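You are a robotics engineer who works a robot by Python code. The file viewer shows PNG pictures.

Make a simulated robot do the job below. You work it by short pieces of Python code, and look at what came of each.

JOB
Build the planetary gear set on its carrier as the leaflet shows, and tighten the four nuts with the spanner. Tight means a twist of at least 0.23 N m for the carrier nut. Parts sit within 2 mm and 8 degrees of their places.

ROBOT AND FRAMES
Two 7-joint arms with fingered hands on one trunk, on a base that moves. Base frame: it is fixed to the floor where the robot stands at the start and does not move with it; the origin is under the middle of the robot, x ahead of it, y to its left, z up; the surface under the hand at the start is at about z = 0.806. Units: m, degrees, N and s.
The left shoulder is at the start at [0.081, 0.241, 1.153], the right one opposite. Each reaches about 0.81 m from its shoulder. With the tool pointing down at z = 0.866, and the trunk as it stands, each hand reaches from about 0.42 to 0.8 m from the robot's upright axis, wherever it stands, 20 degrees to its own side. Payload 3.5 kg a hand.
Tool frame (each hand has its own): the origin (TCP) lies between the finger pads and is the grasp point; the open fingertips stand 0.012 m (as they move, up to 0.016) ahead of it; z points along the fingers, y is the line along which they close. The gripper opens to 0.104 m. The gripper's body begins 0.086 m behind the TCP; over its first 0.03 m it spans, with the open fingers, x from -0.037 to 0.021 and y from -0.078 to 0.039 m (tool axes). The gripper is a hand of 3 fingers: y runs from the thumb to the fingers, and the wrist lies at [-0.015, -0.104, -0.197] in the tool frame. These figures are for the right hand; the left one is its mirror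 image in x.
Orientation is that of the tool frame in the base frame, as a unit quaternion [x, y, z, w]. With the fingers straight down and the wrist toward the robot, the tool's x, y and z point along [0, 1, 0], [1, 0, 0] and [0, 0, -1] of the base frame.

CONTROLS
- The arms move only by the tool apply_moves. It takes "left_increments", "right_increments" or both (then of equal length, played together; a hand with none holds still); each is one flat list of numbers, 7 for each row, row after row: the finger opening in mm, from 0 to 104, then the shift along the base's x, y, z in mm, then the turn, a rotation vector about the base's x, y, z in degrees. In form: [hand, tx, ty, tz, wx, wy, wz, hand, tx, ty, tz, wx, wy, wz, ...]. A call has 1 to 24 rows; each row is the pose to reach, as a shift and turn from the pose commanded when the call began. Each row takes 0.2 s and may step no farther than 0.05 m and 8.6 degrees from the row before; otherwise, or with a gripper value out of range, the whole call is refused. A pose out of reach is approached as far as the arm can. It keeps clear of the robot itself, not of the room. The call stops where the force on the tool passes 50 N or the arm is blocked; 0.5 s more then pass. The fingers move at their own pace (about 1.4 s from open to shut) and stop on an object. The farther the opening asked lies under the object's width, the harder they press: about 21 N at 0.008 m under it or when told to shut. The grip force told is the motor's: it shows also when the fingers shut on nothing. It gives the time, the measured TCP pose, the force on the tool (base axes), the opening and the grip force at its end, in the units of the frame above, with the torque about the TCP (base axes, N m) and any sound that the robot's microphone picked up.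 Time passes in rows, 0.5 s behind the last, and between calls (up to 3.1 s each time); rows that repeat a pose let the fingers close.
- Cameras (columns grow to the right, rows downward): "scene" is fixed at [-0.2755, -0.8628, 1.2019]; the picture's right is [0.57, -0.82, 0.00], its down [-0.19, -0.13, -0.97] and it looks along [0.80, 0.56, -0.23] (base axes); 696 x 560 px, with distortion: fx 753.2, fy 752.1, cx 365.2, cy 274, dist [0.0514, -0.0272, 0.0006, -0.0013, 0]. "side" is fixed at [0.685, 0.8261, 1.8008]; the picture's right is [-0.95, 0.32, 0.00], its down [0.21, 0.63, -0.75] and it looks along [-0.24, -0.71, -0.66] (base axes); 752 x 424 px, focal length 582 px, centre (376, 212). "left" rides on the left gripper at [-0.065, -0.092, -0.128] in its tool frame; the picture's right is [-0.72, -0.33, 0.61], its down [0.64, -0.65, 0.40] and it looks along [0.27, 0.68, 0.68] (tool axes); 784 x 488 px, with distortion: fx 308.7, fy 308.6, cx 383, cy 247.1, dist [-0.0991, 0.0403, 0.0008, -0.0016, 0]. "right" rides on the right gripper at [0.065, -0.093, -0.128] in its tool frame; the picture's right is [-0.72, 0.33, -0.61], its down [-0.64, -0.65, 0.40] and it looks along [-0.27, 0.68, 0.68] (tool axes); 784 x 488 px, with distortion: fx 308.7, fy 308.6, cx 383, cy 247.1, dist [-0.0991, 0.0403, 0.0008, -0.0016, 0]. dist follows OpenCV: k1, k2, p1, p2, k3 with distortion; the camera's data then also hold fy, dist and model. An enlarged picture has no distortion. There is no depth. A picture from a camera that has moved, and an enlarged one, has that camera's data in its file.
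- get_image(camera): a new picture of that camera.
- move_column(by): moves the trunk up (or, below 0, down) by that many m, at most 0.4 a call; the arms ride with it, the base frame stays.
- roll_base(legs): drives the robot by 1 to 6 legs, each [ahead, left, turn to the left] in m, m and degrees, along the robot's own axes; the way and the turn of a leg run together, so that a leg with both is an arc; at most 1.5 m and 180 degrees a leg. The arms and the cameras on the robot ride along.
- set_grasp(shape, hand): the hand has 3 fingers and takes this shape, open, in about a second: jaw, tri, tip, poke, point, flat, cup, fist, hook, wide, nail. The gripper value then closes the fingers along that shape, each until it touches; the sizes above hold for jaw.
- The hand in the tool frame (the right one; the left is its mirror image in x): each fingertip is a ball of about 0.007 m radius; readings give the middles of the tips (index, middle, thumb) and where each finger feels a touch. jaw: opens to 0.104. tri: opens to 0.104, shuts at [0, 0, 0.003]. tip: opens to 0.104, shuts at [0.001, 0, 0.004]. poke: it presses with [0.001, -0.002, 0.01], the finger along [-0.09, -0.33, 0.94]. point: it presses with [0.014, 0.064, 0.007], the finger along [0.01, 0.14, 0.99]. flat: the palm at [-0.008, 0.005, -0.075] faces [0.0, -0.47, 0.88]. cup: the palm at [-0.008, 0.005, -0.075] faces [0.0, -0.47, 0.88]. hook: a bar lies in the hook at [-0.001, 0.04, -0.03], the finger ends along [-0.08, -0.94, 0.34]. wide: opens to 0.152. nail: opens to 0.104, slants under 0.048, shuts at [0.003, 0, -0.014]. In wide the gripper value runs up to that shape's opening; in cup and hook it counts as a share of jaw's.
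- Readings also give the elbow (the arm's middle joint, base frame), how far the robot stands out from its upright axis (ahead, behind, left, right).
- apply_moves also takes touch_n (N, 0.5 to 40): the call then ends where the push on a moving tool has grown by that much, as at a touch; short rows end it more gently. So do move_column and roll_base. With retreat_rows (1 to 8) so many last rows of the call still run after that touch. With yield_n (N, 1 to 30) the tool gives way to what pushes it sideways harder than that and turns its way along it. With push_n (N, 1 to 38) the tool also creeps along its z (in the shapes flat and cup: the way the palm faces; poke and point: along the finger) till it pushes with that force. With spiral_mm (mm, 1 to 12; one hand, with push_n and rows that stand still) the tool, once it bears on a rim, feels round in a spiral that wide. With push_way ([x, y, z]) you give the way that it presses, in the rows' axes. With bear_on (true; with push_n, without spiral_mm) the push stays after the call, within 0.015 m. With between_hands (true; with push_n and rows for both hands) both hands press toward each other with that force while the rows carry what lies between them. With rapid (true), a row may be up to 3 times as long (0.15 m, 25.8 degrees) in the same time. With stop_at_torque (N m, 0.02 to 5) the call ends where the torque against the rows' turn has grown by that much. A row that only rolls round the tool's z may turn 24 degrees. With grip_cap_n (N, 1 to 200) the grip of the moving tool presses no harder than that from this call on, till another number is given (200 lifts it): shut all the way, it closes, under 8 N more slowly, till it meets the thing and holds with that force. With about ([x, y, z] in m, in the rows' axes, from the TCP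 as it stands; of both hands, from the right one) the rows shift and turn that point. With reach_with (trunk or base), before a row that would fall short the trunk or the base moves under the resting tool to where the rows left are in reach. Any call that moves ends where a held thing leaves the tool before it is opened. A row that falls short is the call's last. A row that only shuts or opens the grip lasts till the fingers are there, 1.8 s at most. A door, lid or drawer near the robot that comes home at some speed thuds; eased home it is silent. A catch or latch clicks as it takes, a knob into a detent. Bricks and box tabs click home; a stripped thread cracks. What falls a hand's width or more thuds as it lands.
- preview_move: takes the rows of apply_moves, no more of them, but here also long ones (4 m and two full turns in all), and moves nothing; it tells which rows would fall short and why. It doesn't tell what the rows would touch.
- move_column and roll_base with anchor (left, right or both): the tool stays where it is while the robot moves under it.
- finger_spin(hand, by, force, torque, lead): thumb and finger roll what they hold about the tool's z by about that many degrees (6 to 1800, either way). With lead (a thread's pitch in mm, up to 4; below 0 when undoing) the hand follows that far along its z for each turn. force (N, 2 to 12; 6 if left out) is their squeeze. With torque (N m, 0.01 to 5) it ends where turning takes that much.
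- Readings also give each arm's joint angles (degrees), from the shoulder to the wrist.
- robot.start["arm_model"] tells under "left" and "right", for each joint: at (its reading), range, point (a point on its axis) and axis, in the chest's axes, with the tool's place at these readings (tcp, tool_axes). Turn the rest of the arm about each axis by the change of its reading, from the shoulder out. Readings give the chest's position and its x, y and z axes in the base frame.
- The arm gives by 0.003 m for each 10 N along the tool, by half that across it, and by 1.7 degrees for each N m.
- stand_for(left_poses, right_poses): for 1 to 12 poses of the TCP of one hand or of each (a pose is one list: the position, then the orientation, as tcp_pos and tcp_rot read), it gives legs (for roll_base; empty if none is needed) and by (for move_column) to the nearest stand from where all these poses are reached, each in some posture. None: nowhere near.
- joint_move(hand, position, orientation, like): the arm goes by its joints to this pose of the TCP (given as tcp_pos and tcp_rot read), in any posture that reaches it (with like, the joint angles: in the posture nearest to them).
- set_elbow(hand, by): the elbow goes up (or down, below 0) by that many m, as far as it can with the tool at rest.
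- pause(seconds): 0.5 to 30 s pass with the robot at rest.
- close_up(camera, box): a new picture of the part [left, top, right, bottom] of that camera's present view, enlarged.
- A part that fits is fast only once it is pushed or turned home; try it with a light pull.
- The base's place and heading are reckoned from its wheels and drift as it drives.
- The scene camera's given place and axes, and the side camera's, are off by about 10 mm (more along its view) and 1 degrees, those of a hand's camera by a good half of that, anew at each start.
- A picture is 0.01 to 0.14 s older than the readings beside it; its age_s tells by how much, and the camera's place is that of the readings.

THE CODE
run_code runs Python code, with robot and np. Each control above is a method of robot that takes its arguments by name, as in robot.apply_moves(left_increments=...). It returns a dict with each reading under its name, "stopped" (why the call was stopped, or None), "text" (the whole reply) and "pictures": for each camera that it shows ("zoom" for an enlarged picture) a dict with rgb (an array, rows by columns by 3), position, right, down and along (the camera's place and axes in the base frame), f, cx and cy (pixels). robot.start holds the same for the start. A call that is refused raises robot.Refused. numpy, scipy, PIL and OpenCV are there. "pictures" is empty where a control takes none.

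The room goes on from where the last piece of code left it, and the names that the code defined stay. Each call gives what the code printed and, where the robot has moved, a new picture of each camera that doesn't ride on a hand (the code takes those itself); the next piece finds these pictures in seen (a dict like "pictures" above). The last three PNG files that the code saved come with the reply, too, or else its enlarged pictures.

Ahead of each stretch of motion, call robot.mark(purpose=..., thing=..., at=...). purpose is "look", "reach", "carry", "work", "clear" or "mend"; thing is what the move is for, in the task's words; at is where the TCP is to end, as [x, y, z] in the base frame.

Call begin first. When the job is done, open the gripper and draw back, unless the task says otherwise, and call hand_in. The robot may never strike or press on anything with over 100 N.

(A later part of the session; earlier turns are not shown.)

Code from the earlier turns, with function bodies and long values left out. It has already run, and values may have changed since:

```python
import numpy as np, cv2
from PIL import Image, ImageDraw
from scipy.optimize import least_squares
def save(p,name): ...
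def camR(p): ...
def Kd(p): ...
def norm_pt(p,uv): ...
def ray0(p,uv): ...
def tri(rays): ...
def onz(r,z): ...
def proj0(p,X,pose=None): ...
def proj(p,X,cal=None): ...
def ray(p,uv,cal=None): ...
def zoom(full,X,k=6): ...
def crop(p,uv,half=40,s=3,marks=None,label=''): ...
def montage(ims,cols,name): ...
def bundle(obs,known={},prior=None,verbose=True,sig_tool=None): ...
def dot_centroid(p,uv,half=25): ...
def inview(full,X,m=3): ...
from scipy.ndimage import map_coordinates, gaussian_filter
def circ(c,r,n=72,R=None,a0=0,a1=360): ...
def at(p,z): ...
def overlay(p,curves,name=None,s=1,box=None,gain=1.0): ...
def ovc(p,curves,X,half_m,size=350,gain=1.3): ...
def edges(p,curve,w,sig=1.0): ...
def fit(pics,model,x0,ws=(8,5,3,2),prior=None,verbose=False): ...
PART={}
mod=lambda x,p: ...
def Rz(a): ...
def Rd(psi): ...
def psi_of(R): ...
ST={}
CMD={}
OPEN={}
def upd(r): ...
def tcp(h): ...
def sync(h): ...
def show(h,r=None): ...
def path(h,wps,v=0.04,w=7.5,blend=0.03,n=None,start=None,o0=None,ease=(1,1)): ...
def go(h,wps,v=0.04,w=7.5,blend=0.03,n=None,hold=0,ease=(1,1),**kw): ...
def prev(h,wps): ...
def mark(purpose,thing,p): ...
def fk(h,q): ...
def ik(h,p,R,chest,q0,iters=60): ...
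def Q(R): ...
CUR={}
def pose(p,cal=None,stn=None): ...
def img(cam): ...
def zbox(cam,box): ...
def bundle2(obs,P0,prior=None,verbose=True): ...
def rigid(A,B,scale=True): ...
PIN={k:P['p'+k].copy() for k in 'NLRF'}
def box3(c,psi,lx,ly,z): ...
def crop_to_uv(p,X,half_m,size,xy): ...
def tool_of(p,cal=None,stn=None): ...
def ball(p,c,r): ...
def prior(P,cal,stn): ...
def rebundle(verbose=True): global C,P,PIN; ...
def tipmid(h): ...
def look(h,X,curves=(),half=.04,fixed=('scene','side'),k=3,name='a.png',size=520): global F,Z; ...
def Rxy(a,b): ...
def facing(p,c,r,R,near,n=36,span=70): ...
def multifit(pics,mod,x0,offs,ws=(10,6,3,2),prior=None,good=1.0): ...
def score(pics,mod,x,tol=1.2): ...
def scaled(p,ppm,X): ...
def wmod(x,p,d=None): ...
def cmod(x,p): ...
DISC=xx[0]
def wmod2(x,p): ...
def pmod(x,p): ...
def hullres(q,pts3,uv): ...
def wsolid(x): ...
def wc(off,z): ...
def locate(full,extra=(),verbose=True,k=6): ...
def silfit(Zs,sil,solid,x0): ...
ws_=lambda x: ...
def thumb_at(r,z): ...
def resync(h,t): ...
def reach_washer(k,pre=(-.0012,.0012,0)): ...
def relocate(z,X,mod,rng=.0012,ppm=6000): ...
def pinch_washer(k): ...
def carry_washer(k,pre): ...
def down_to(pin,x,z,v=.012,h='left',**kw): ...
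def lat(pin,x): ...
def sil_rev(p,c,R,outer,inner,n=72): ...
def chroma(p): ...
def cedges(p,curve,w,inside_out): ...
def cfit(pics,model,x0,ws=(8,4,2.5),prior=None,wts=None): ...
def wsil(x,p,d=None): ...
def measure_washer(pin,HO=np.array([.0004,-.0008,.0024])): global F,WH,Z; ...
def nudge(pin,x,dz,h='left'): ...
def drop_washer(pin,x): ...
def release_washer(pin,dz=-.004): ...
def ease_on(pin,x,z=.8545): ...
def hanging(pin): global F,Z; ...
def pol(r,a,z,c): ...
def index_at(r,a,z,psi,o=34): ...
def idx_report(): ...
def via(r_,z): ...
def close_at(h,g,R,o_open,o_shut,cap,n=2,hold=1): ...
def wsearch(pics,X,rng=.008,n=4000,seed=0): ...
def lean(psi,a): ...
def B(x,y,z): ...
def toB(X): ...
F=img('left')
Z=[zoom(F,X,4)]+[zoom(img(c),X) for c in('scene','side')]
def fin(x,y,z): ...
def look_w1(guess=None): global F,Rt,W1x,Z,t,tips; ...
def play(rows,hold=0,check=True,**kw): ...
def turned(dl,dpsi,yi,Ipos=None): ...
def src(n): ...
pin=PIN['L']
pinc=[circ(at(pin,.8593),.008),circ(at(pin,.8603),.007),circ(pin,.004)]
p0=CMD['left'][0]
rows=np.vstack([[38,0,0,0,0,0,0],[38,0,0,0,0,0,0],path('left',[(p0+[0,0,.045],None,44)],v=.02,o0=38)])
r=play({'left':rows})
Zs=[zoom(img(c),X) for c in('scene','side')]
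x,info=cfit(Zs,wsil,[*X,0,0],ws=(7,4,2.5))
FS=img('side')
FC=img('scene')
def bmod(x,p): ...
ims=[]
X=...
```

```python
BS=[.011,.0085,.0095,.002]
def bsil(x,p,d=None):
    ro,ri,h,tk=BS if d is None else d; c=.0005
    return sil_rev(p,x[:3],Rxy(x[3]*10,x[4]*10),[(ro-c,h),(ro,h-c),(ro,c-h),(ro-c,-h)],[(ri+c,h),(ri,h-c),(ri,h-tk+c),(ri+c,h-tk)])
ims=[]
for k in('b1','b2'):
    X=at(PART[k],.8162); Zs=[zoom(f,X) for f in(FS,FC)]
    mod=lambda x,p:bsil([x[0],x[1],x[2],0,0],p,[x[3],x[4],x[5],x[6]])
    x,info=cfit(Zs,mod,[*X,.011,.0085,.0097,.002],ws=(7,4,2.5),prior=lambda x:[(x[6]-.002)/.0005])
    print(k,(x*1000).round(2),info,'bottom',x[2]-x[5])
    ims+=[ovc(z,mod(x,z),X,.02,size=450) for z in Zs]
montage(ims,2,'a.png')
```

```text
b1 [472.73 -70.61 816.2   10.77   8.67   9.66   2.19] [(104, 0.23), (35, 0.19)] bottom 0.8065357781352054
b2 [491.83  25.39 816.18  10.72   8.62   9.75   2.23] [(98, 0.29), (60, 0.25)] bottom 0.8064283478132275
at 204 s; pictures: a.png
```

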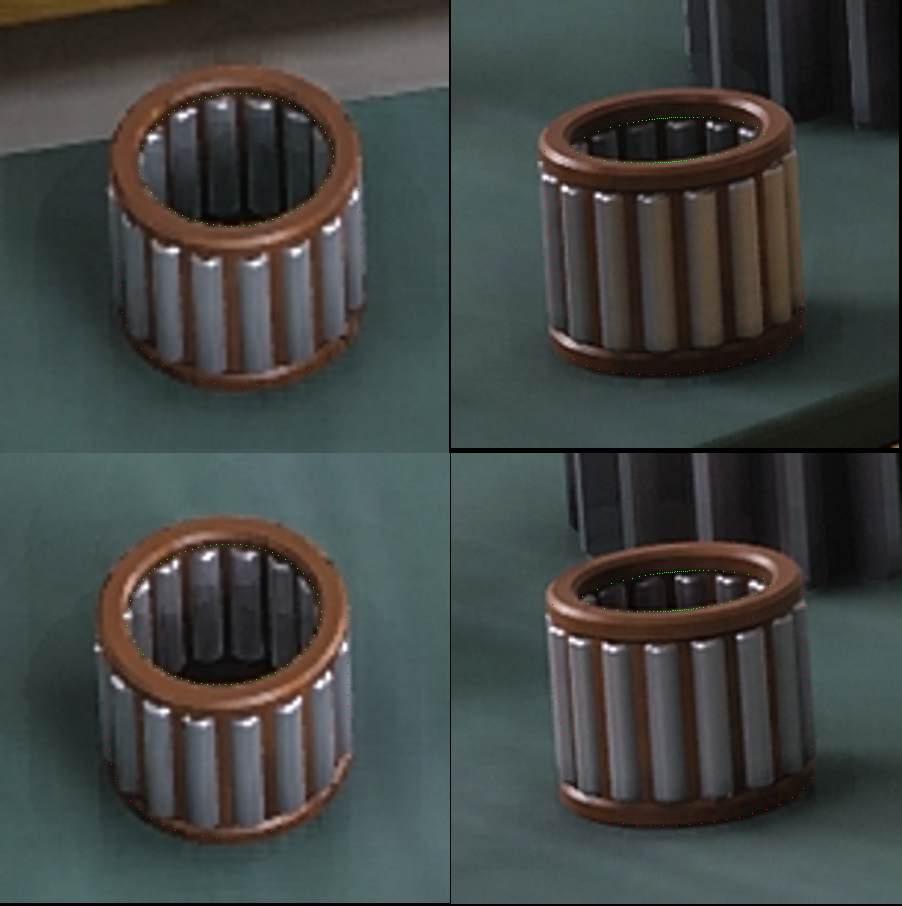

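```python
BS[:]=[.01075,.00865,.0097,.0022]
for k in('b1','b2','b3','b4'):
    X=at(PART[k],.8162); Zs=[zoom(f,X) for f in((FS,FC) if k!='b4' else (FS,))]
    x,info=cfit(Zs,lambda x,p:bsil([x[0],x[1],.8162,0,0],p),X[:2],ws=(7,4,2.5)); PART[k]=at(x,.8162); print(k,PART[k],info)
TIPC=np.array([0,-.0007,.0035])
def tipmid(h,shape_idx=(0,2)):
    T=np.array(ST[h+'_fingertips']); return T[list(shape_idx)].mean(0)
b=PART['b1']; psi=-25; gb=at(b,.8215)-Rd(psi)@TIPC
mark('reach','needle bearing',gb); p0=CMD['left'][0]
r=go('left',[(p0+[-.003,.02,.003],None,None),(at(gb,.89),psi,None),(at(gb,.862),psi,None)],v=.035,blend=.03,grip_cap_n=200)
r=upd(robot.set_grasp(shape='tip',hand='left')); OPEN['left']=104; show('left')
t,Rt,tips=look('left',b,bsil([*b,0,0],CUR['left']),half=.06); print(ST['left_fingertips'])
```

```text
b1 [ 0.4727 -0.0706  0.8162] [(104, 0.23), (32, 0.24)]
b2 [0.4918 0.0254 0.8162] [(97, 0.29), (61, 0.27)]
b3 [0.4916 0.0929 0.8162] [(98, 0.37), (61, 0.14)]
b4 [0.508  0.1727 0.8162] [(96, 0.26)]
t=205.9 left tcp [ 0.4745 -0.0696  0.8618] psi -25.2 err [ 1.1  1.3 -0.2] [-0.1  0.1 -0.2] F [1.1, 0.5, -0.4] T [-0.03, -0.02, -0.01] open 0.044 grip 0.1 | stopped: None
t=206.8 left tcp [ 0.4747 -0.0697  0.8621] psi -25.2 err [1.3 1.2 0.1] [-0.2  0.  -0.2] F [-0.2, 0.6, 0.4] T [0.02, 0.01, -0.01] open 0.0936 grip 0.0 | stopped: None
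loc ['dL_nr', 'N', 'L', 'R', 'F'] maxres 1.0 stn [ 0.4 -0.7 -0. ] [-0.03  0.01  0.11] tool [ 0.473  -0.0705  0.8626] minus cmd [-0.3  0.4  0.6] [-0.    0.16 -0.18]
[[-0.0002, 0.0557, 0.0029], [0.0094, -0.0044, -0.0475], [-0.0013, -0.0579, 0.002]]
at 212 s; pictures: scene, side, a.png
```

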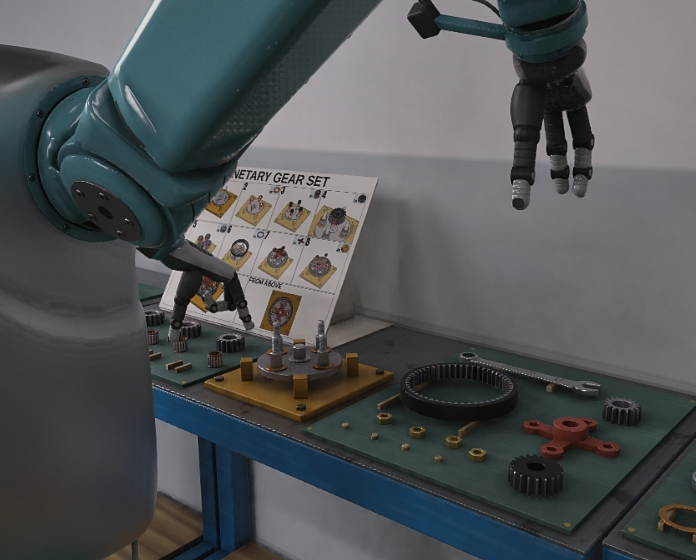

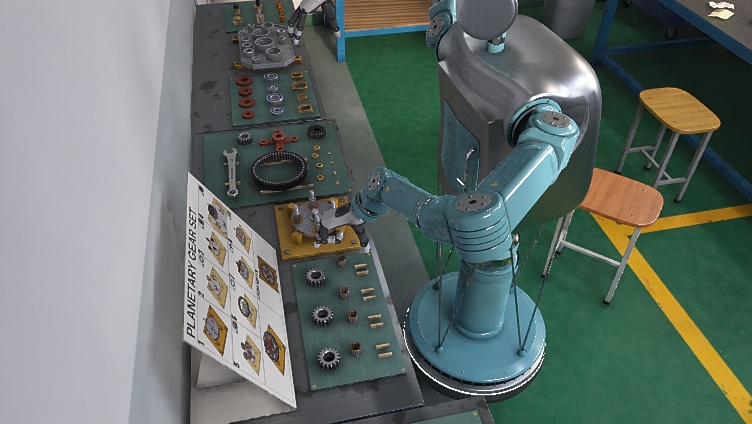

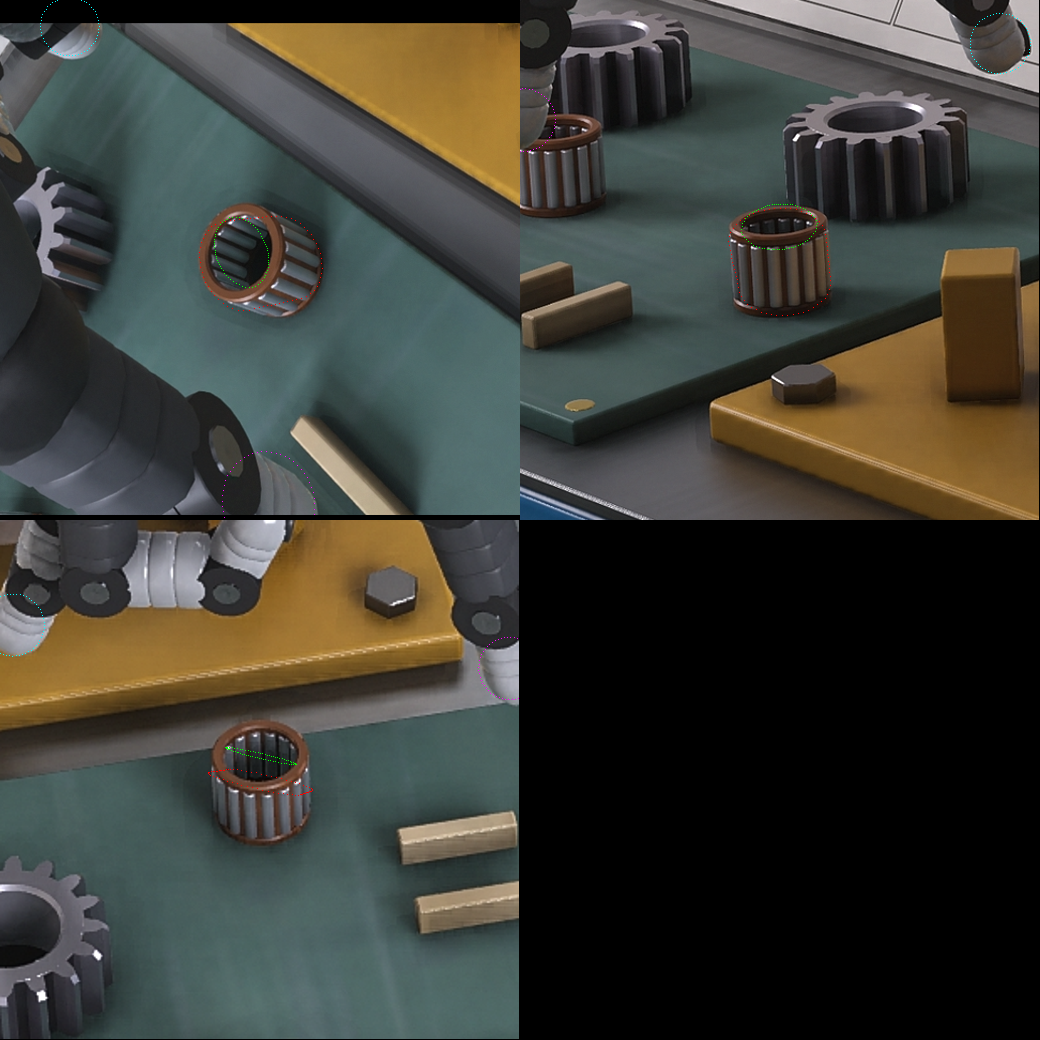

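```python
resync('left',t)
rows=path('left',[(gb,psi,34)],n=6); rows[:,0]=np.maximum(34,104-18*np.arange(1,7))
r=play({'left':rows})
def measure_b(X,h='left',target=None,name='a.png',fixed=('scene','side')):
    global Z,F,BH,t,Rt
    F=img(h); t,Rt=locate(F); X=t+Rt@X if np.linalg.norm(X)<.1 else X
    Z=[zoom(F,X,4)]+[zoom(img(c),X) for c in fixed]; pics=[scaled(q,6000,X) for q in Z]
    x,info=cfit(pics,bsil,[*X,0,0],ws=(12,7,4,2.5),prior=lambda x:[x[3]*10/.05,x[4]*10/.05]); BH=Rt.T@(x[:3]-t); n=Rxy(x[3]*10,x[4]*10)[:,2]; bot=x[:3]-n*.0097
    print(info,'in tool',(BH*1000).round(1),'tilt',np.degrees(x[3:]*10).round(1),'centre',x[:3].round(4),'bottom z %.4f'%bot[2],('target minus bottom',((target-bot)*1000).round(2)[:2]) if target is not None else '')
    tips=t+F['tips']@Rt.T
    montage([ovc(q,bsil(x,q)+[ball(q,t_,.007) for t_ in tips[[0,2]]],X,.03,size=450) for q in Z],3,name); resync(h,t); return x,bot
r=play({'left':np.array([[12,0,0,0,0,0,0.]])},hold=1,grip_cap_n=5); print(ST['left_fingertips'],r.get('left_touch'))
x,bot=measure_b(b)
```

```text
t=216.4 left tcp [ 0.4743 -0.0707  0.8246] psi -25.2 err [ 0.9  0.2 -0.4] [-0.1  0.1 -0.2] F [0.4, 0.2, 0.1] T [0.0, 0.0, 0.0] open 0.0334 grip 0.0 | stopped: None
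t=217.9 left tcp [ 0.4744 -0.0707  0.8248] psi -25.2 err [ 1.   0.2 -0.2] [-0.2  0.  -0.2] F [0.3, -0.5, -0.4] T [-0.02, -0.02, 0.04] open 0.0188 grip 5.1 | stopped: None
[[-0.0015, 0.0161, 0.0042], [0.0086, -0.0033, -0.0528], [0.0008, -0.0172, 0.0033]] [[-0.0002, 0.011, 0.0038], None, [0.0003, -0.0123, 0.0027]]
loc ['dL_nr', 'L', 'F'] maxres 0.8 stn [ 0.1 -1.2  0.2] [ 0.05 -0.02  0.01] tool [ 0.4736 -0.0703  0.8244] minus cmd [ 0.3  0.6 -0.6] [-0.07  0.13 -0.22]
[(41, 0.37), (50, 0.48), (43, 0.46)] in tool [-0.5 -1.3  8. ] tilt [ 0.8 -0.8] centre [ 0.4722 -0.0702  0.8163] bottom z 0.8066
at 218 s; pictures: scene, side, a.png
```

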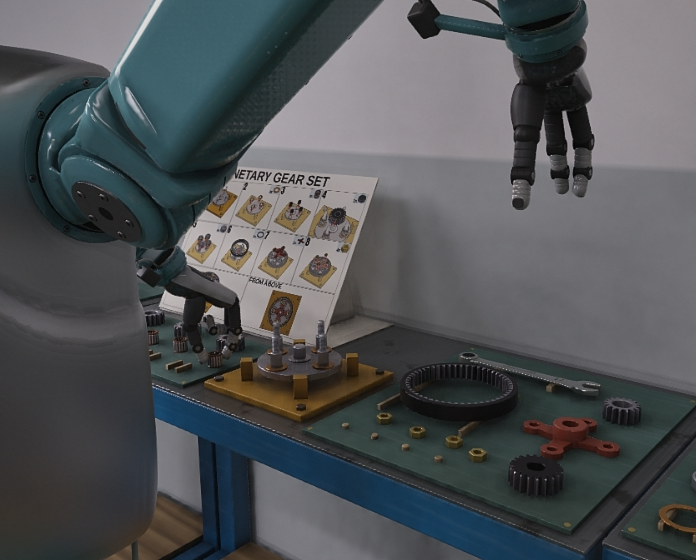

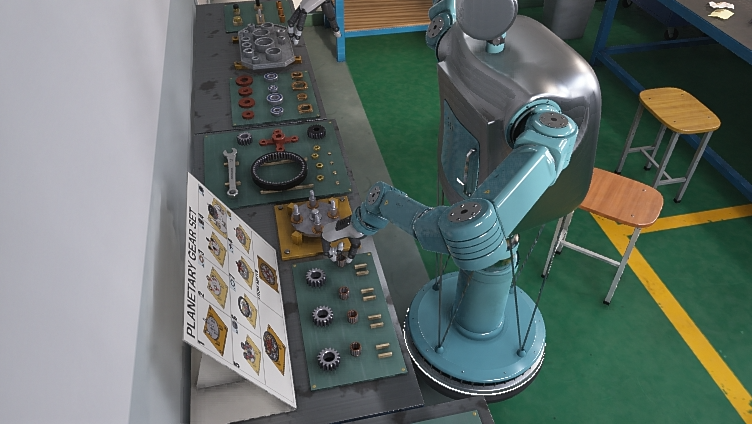

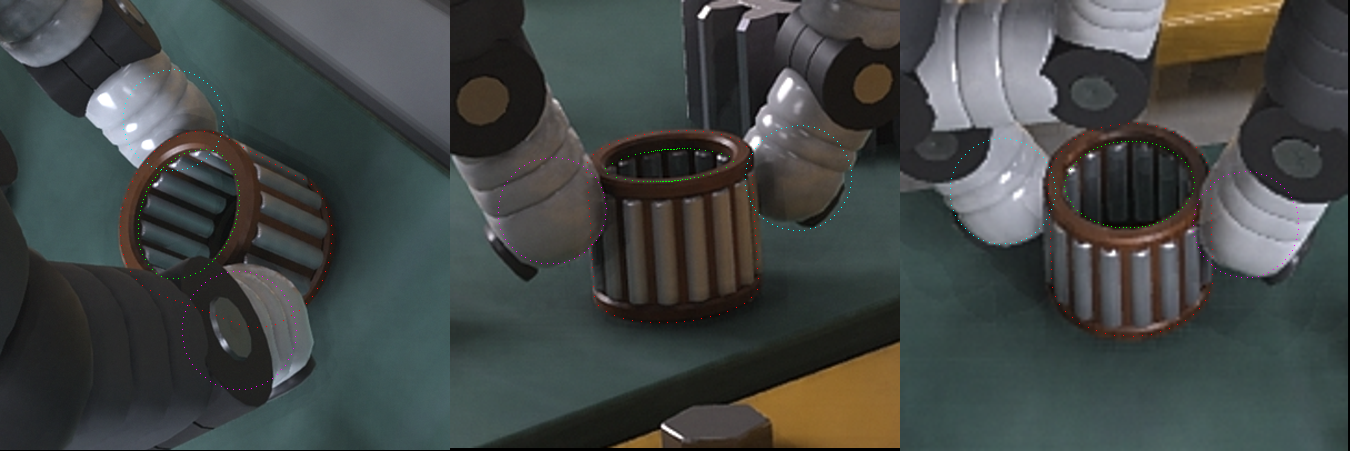

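```python
def carry_b(k,zb,psi=-25,pre=(0,0,0),h='left'):
    pin=PIN[k]; g=at(pin,zb+.0097)-Rd(psi)@BH+pre; p0=CMD[h][0]
    mark('carry','needle bearing',at(g,.8573))
    d=at(g,0)-at(p0,0); d/=np.linalg.norm(d)
    rows=path(h,[(at(p0,.87),None,None),(at(p0,.925)+d*.03,None,None),(at(g,.925),psi,None),(g,psi,None)],v=.035,blend=.035)
    r=play({h:rows}); print(r.get(h+'_touch'))
    return measure_b(BH,h,pin)
pin=PIN['R']; x,bot=carry_b('R',.8855)
```

```text
t=220.7 left tcp [ 0.4959 -0.2565  0.9059] psi -25.2 err [-0.4 -0.   2.7] [-0.1  0.1 -0.2] F [0.1, 0.2, -0.9] T [0.01, -0.02, 0.04] open 0.0189 grip 5.2 | stopped: None
[[0.0003, 0.0109, 0.0044], None, [0.0001, -0.0122, 0.003]]
loc ['dL_fr', 'dR_nl', 'N', 'L'] maxres 1.7 stn [-0.7 -1.3 -0.5] [-0.02  0.    0.03] tool [ 0.4964 -0.2568  0.9047] minus cmd [ 0.1 -0.3  1.5] [-0.08  0.17 -0.19]
[(53, 0.65), (65, 0.34), (64, 0.53)] in tool [-0.4 -1.1  8.3] tilt [-0.6 -1.5] centre [ 0.4952 -0.2567  0.8964] bottom z 0.8867 ('target minus bottom', array([-0.56,  0.4 ]))
at 221 s; pictures: scene, side, a.png
```

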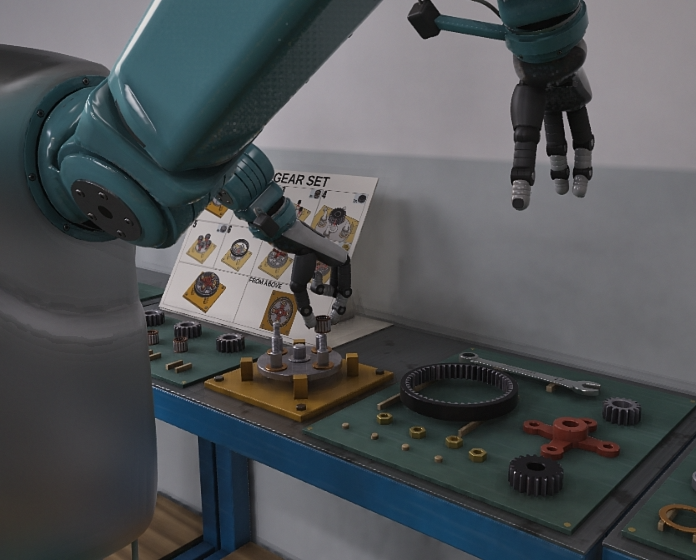

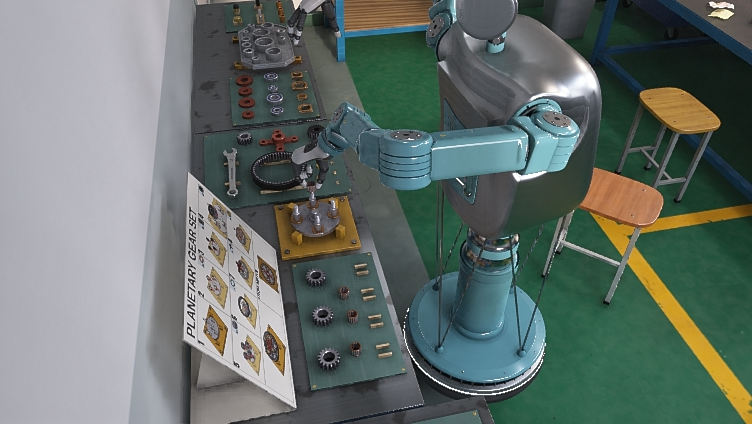

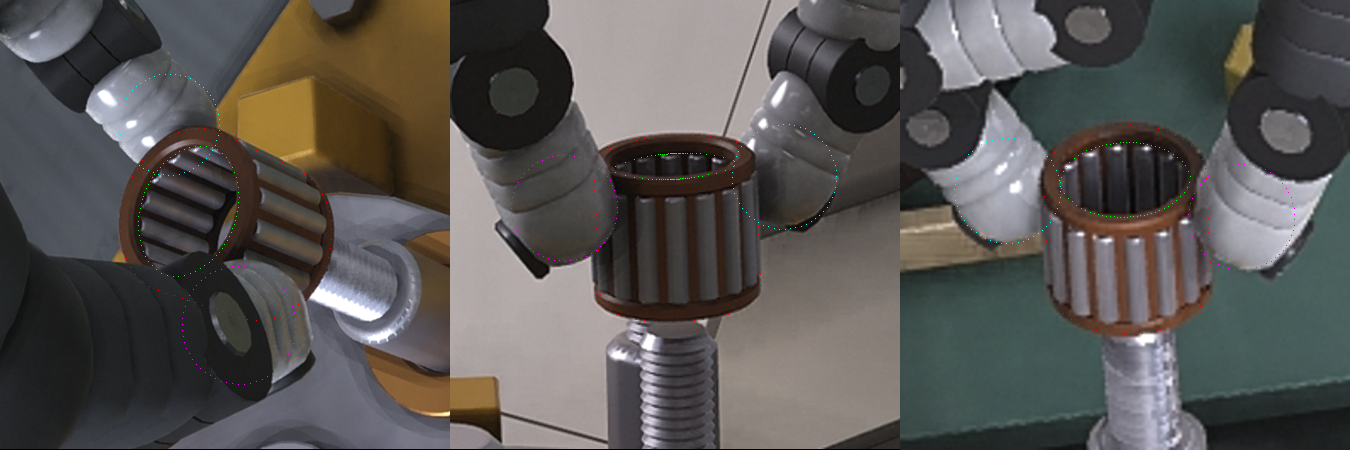

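```python
r=down_to(pin,bot,.8618,v=.009)
x,bot=measure_b(BH,'left',pin)
```

```text
t=222.3 left tcp [ 0.4968 -0.2576  0.8798] psi -25.1 err [ 1.  -1.2 -0. ] [-0.2  0.  -0.1] F [0.1, -0.2, 0.3] T [-0.01, 0.02, 0.02] open 0.0197 grip 5.2 | stopped: None
loc ['dR_nl', 'N', 'L', 'R'] maxres 1.1 stn [ 0.6 -0.9 -1.6] [-0.16  0.03  0.06] tool [ 0.4961 -0.257   0.8786] minus cmd [ 0.3 -0.6 -1.2] [-0.26  0.19 -0.21]
[(43, 0.35), (29, 0.5), (69, 0.43)] in tool [-0.9 -1.3  7.9] tilt [-1.  -0.2] centre [ 0.4945 -0.2572  0.8707] bottom z 0.8610 ('target minus bottom', array([0.34, 1.02]))
at 222 s; pictures: scene, side, a.png
```

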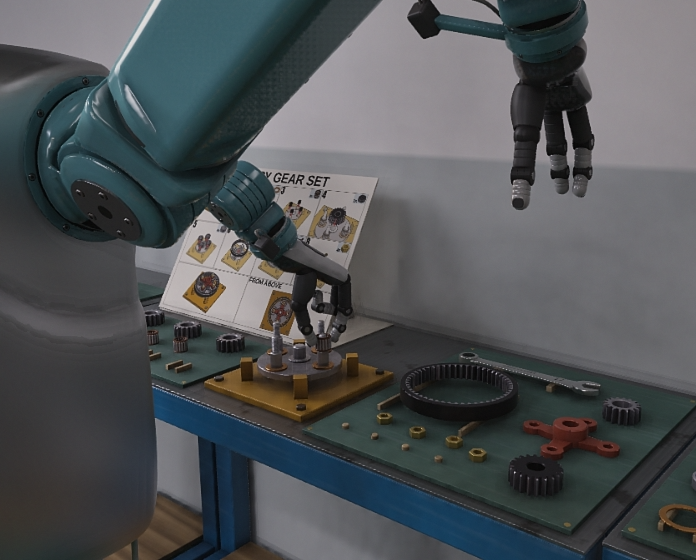

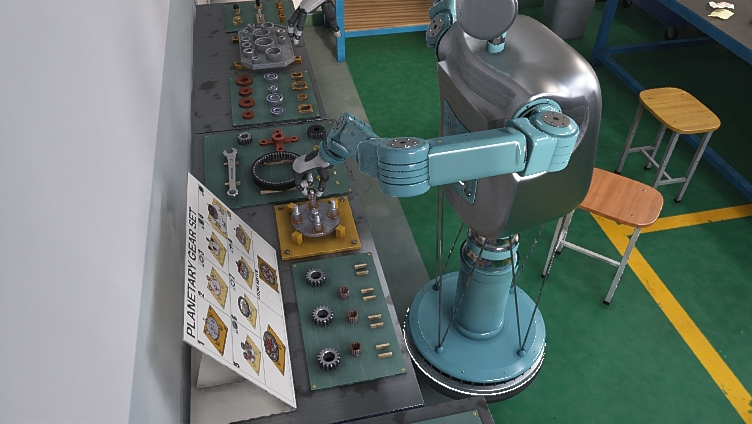

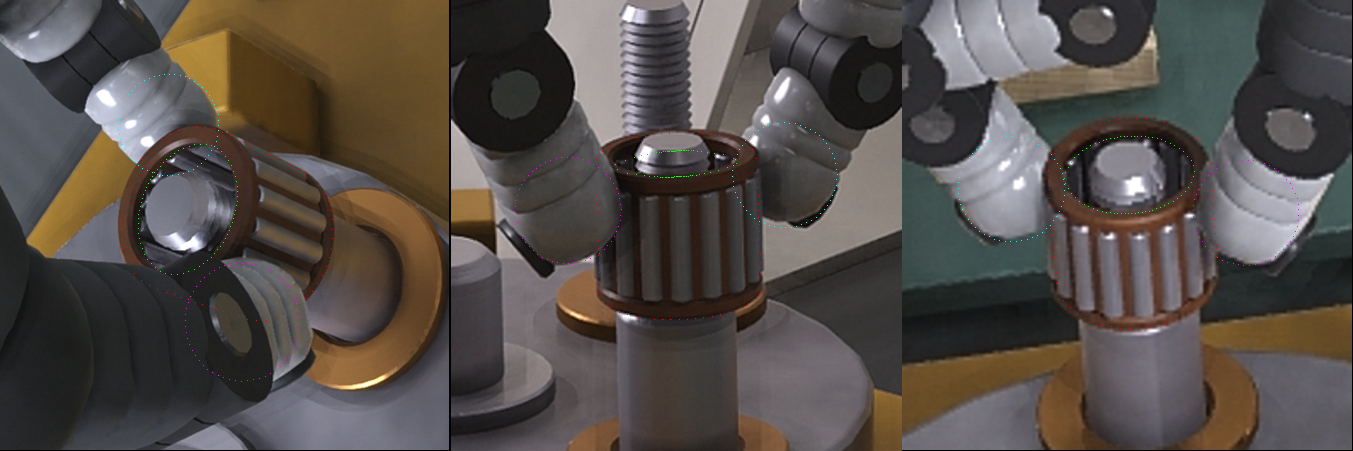

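```python
def slide_down(d,dz,h='left',slow=.0045,touch=2.5,vs=.0012,vf=.004):
    d=np.array([d[0],d[1],0]); zs=[0.0]; 
    while zs[-1]>dz+1e-6:
        zs.append(max(dz,zs[-1]-(vs if zs[-1]>-slow else vf)))
    rows=np.array([[OPEN[h],*((d+[0,0,z])*1000),0,0,0] for z in zs])
    return play({h:rows},touch_n=touch)
r=slide_down([.0001,.0006],.8396-bot[2]); print(r.get('left_touch'))
x,bot=measure_b(BH,'left',pin)
```

```text
t=224.7 left tcp [ 0.4951 -0.2558  0.8576] psi -25.2 err [-1.1  0.6  0.4] [-0.2  0.  -0.2] F [0.4, -0.2, 1.2] T [0.02, 0.0, 0.01] open 0.0199 grip 4.4 | stopped: None
[[0.0002, 0.0111, 0.0044], None, [-0.0013, -0.0122, 0.0032]]
loc ['dR_nl', 'N', 'L', 'R'] maxres 1.6 stn [ 2.4  0.4 -0.7] [-0.16  0.07  0.05] tool [ 0.4956 -0.2565  0.8566] minus cmd [-0.6 -0.1 -0.6] [-0.22  0.24 -0.21]
[(5, 0.18), (26, 0.09), (26, 0.16)] in tool [-0.4 -2.   7.8] tilt [0.8 2.2] centre [ 0.4936 -0.2561  0.8488] bottom z 0.8391 ('target minus bottom', array([ 1.65, -0.41]))
at 225 s; pictures: scene, side, a.png
```

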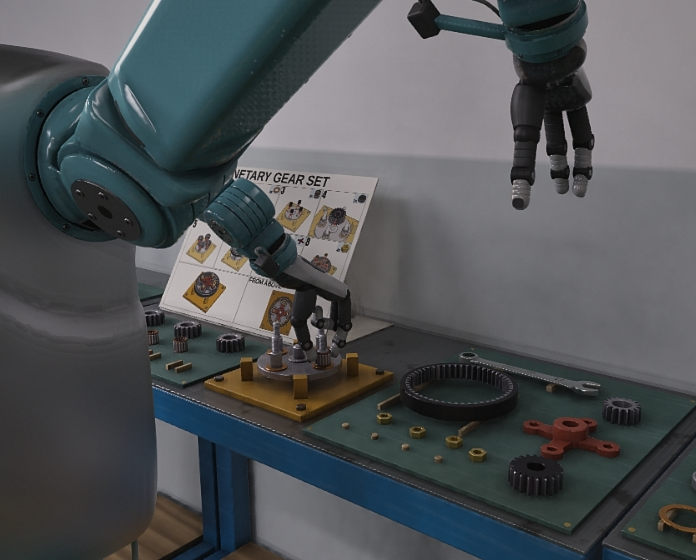

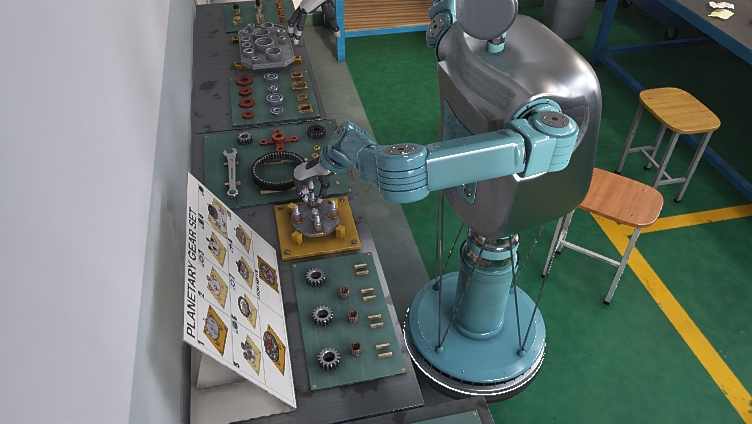

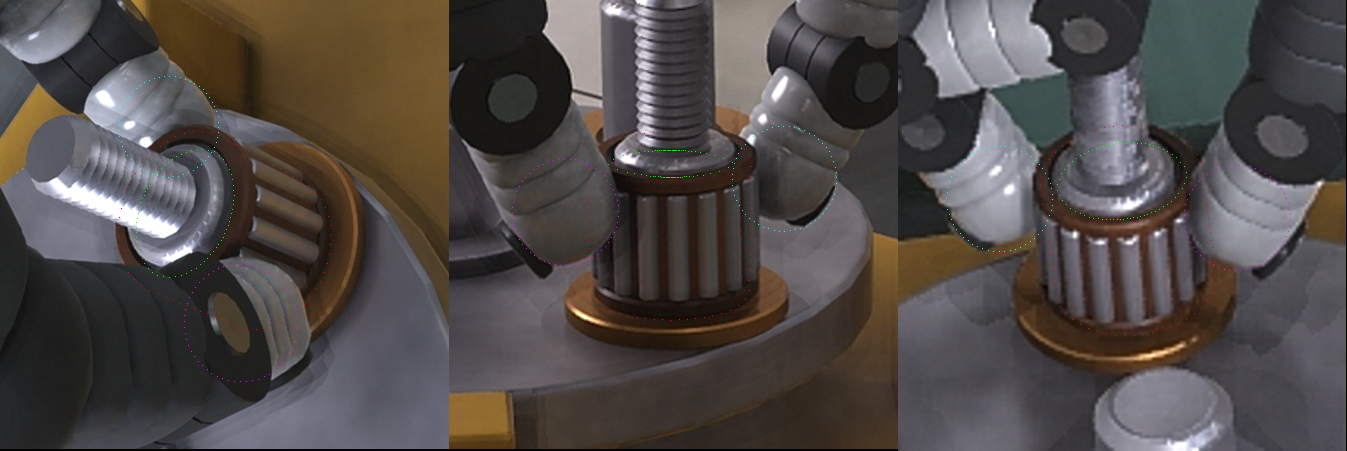

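```python
def release_up(thing,o,ztop,h='left'):
    p0=CMD[h][0]; mark('clear',thing,at(p0,ztop))
    return play({h:np.array([[o,0,0,0,0,0,0.]])},grip_cap_n=200)
def reach_b(k,psi=-25,h='left'):
    global gb
    b=PART[k]; gb=at(b,.8215)-Rd(psi)@np.array([-.0003,-.0008,.0035]); p0=CMD[h][0]
    mark('reach','needle bearing',gb)
    d=at(gb,0)-at(p0,0); L_=np.linalg.norm(d); d/=L_
    r=go(h,[(at(p0,.915),None,None),(at(p0,.915)+d*max(.11,L_*.55),None,None),(at(gb,.885),psi,None),(gb,psi,None)],v=.04,blend=.03)
    return measure_b(b,h)
def pinch_b(x,psi=-25,h='left'):
    g=at(x,.8215)-Rd(psi)@np.array([-.0003,-.0008,.0035]); print('corr',((g-CMD[h][0])*1000).round(1))
    rows=path(h,[(g,psi,OPEN[h])],n=1); rows=np.vstack([rows,rows[-1:]]); rows[-1,0]=12
    r=play({h:rows},hold=1,grip_cap_n=5); print(ST[h+'_fingertips'],r.get(h+'_touch'))
    return measure_b(x[:3],h)
release_up('needle bearing',36,.915)
x,bot=reach_b('b2')
```

```text
t=226.0 left tcp [ 0.495  -0.2558  0.8575] psi -25.2 err [-0.6  0.7  0.9] [-0.2  0.  -0.2] F [-0.2, 0.8, -0.9] T [0.0, 0.02, -0.01] open 0.0356 grip 0.1 | stopped: None
t=229.2 left tcp [0.4928 0.0255 0.8268] psi -25.2 err [0.1 0.2 1.8] [-0.2  0.  -0.2] F [-0.4, -0.8, 0.0] T [-0.03, 0.03, 0.01] open 0.0359 grip 0.0 | stopped: None
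loc ['dL_nr', 'dL_fr'] maxres 0.1 stn [ 0.  -0.5 -0.6] [-0.    0.02 -0.01] tool [0.492  0.0261 0.8268] minus cmd [-0.6  0.8  1.8] [ 0.    0.23 -0.25]
[(85, 0.49), (34, 0.62), (63, 0.46)] in tool [-0.5  0.1 10.6] tilt [-0.2  1.3] centre [0.4918 0.0256 0.8162] bottom z 0.8065
at 229 s; pictures: scene, side, a.png
```

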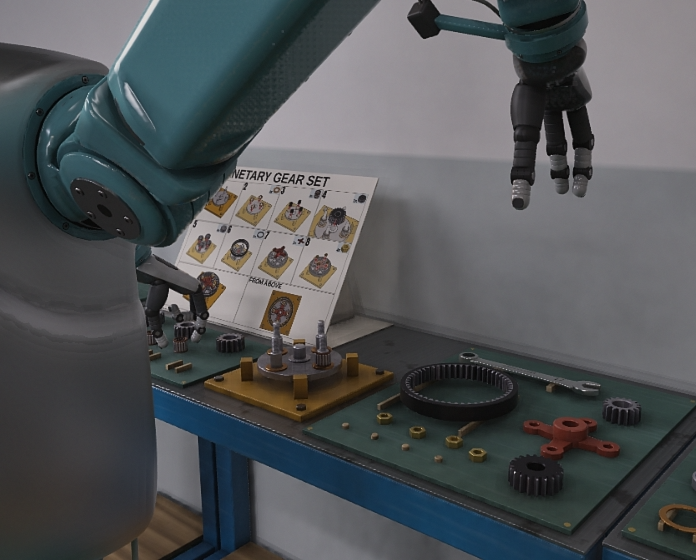

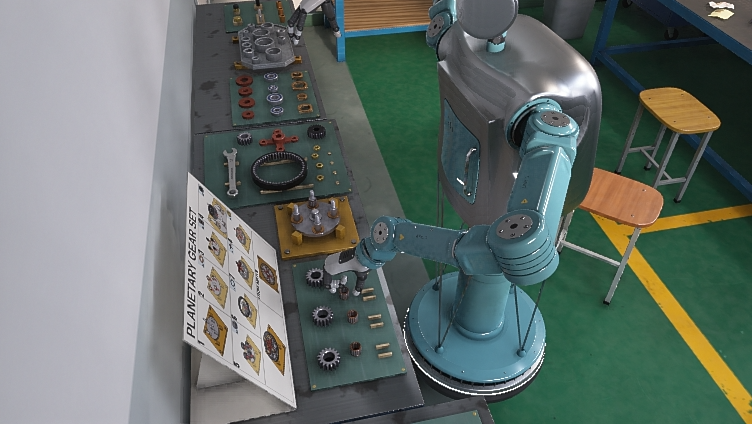

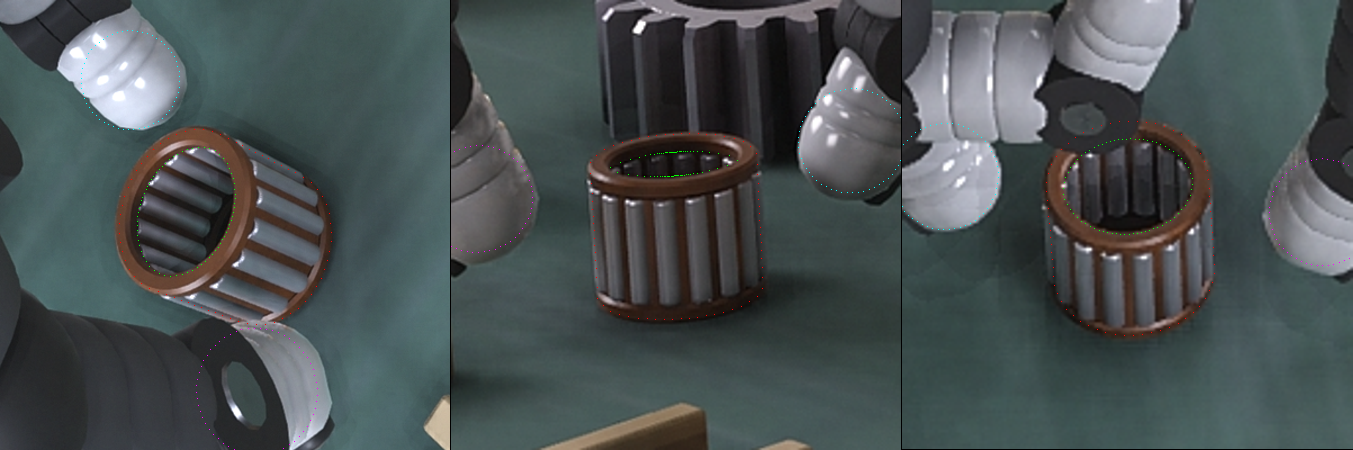

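```python
def carry_b(k,psi=-25,h='left'):
    pin=PIN[k]; off=np.array([np.clip(BH[0],-.0012,.0006),-.0009,BH[2]]); g=at(pin,.8622+.0097)-Rd(psi)@off; p0=CMD[h][0]
    mark('carry','needle bearing',at(g,.8573))
    d=at(g,0)-at(p0,0); d/=np.linalg.norm(d)
    rows=path(h,[(at(p0,.87),None,None),(at(p0,.928)+d*.04,None,None),(at(g,.928),psi,None),(at(g,.909),psi,None)],v=.038,blend=.035)
    more=np.repeat(rows[-1:],5,0); more[:,3]+=(g[2]-.909)*1000*np.array([.15,.4,.67,.9,1])
    r=play({h:np.vstack([rows,more])}); print(r.get(h+'_touch'))
    return measure_b(BH,h,pin)
x,bot=pinch_b(x)
assert ST['left_finger_force']>3 and .017<ST['left_opening']<.022 and abs(BH[0])<.002
pin=PIN['F']; x,bot=carry_b('F')
```

```text
corr [ 0.6 -0.6 -1.8]
t=230.6 left tcp [0.4934 0.0261 0.8226] psi -25.2 err [ 0.7  0.5 -2.4] [-0.2  0.  -0.2] F [-0.1, 0.2, 0.7] T [-0.01, 0.02, -0.01] open 0.0192 grip 4.6 | stopped: None
[[-0.0013, 0.0146, 0.0041], [0.0081, -0.0032, -0.0502], [0.0001, -0.0193, 0.0034]] [[-0.0002, 0.0111, 0.0039], None, [-0.001, -0.0132, 0.0031]]
loc ['dL_nr', 'dL_fr'] maxres 0.1 stn [-0.5  0.3 -0.7] [0.02 0.04 0.01] tool [0.4922 0.0252 0.8237] minus cmd [-0.4 -0.4 -1.3] [-0.15  0.13 -0.21]
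[(65, 0.38), (31, 0.32), (23, 0.89)] in tool [ 0.  -1.8  7.7] tilt [-0.6 -0.7] centre [0.4906 0.0259 0.816 ] bottom z 0.8063 
t=234.5 left tcp [ 0.5469 -0.2161  0.8804] psi -25.2 err [ 2.5 -0.2  0.8] [-0.2  0.  -0.2] F [0.0, 0.1, 0.4] T [-0.02, -0.01, -0.01] open 0.0193 grip 5.0 | stopped: None
[[-0.0004, 0.0109, 0.0032], None, [0.0003, -0.0117, 0.0033]]
loc ['dL_fr', 'dR_fl', 'N', 'L', 'R', 'F'] maxres 1.0 stn [ 0.6 -0.4 -1. ] [-0.01 -0.13  0.05] tool [ 0.5458 -0.2157  0.8799] minus cmd [1.4 0.1 0.3] [-0.07  0.03 -0.21]
[(39, 0.3), (51, 0.35), (56, 0.73)] in tool [ 0.  -2.   6.6] tilt [-0.3  3.3] centre [ 0.544  -0.2149  0.8733] bottom z 0.8636 ('target minus bottom', array([ 0.15, -0.55]))
at 235 s; pictures: scene, side, a.png
```

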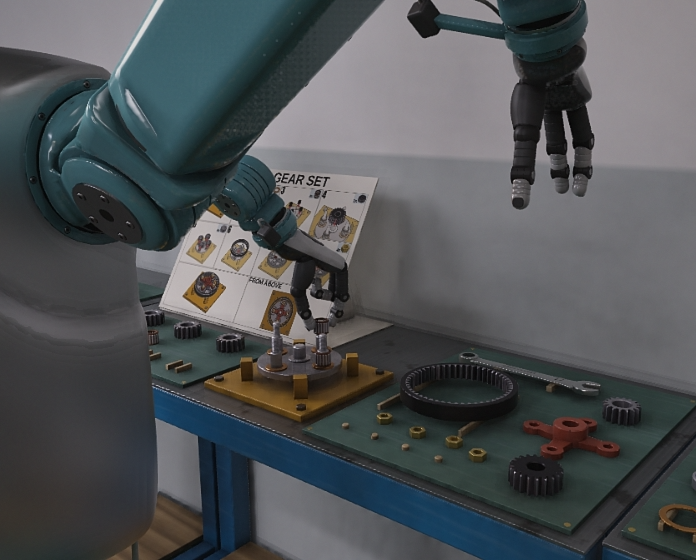

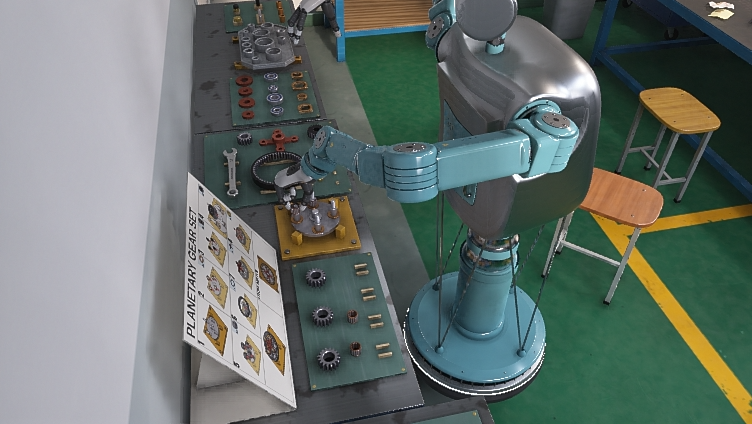

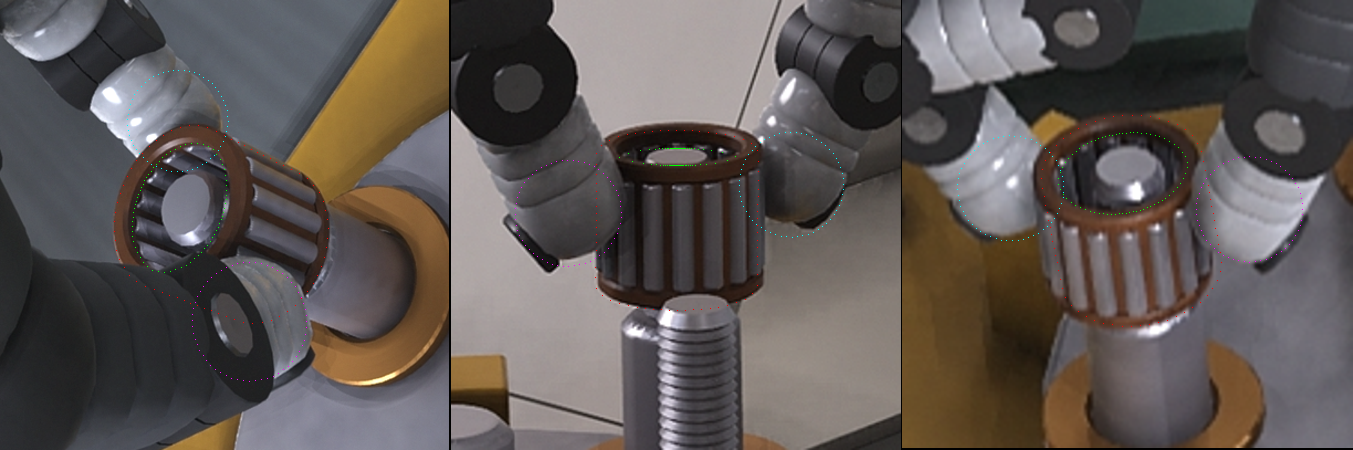

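```python
def kmask(p):
    if '_km' not in p:
        g=gaussian_filter(p['rgb'].astype(float),(.7,.7,0)); s=g.sum(2)+10; a=(g[...,0]-g[...,1])/s; b=(g[...,1]-g[...,2])/s
        p['_km']=((a>.085)&(b<a*.85)&(b>0)).astype(np.float32)
    return p['_km']
def kedges(p,curve,w,inside_out):
    q,n,wt=edges(p,curve,w,sig=.8); uv=proj(p,curve); sg=np.sign(((uv-uv.mean(0))*n).sum())*(1 if inside_out else -1); n=n*sg
    m=kmask(p); S=lambda d:map_coordinates(m,(q+n*d)[:,::-1].T,order=1,mode='nearest')
    return q,n,wt*(S(-2.5)>.5)*(S(2.5)<.5)
def gfit(pics,model,x0,edgef,ws=(8,4,2.5),prior=None):
    x=np.array(x0,float)
    for w in ws:
        E=[[edgef(p,c,w,i==0) for i,c in enumerate(model(x,p))] for p in pics]
        def f(x,split=False):
            r=[np.concatenate([(((proj(p,c)-q)*n).sum(1))[wt>0] for c,(q,n,wt) in zip(model(x,p),e)]) for p,e in zip(pics,E)]
            if split: return r
            return np.concatenate(r+([np.array(prior(x))] if prior else []))
        x=least_squares(f,x,loss='cauchy',f_scale=max(w/5,.5),x_scale=1e-3,jac=lambda x:(lambda f0:np.array([(f(x+e)-f0)/2e-6 for e in np.eye(len(x))*2e-6]).T)(f(x)),max_nfev=15).x
    return x,[(len(r),round(float(np.median(np.abs(r))),2) if len(r) else None) for r in f(x,True)]
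X=t+Rt@np.array([-.0003,-.0006,.0072]); pics=[scaled(q,6000,X) for q in Z]
for p in pics: p.pop('_km',None)
x,info=gfit(pics,bsil,[*X,0,0],kedges,ws=(8,5,3,2.5)); n=Rxy(x[3]*10,x[4]*10)[:,2]; bot=x[:3]-n*.0097
print(info,(Rt.T@(x[:3]-t)*1000).round(1),np.degrees(x[3:]*10).round(1),((pin-bot)*1000).round(2),bot[2])
pinc=[circ(at(pin,.8593),.008),circ(pin,.004)]
montage([ovc(q,bsil(x,q)+pinc,X,.022,size=520) for q in Z]+[Image.fromarray((kmask(q)*255).astype(np.uint8)).convert('RGB').resize((520,400)) for q in pics],3,'a.png')
```

```text
[(68, 0.5), (77, 0.23), (66, 0.88)] [-0.4 -2.3  6. ] [-0.9  0.6] [ 0.18 -0.26 17.57] 0.8642470877444585
at 235 s; pictures: a.png
```

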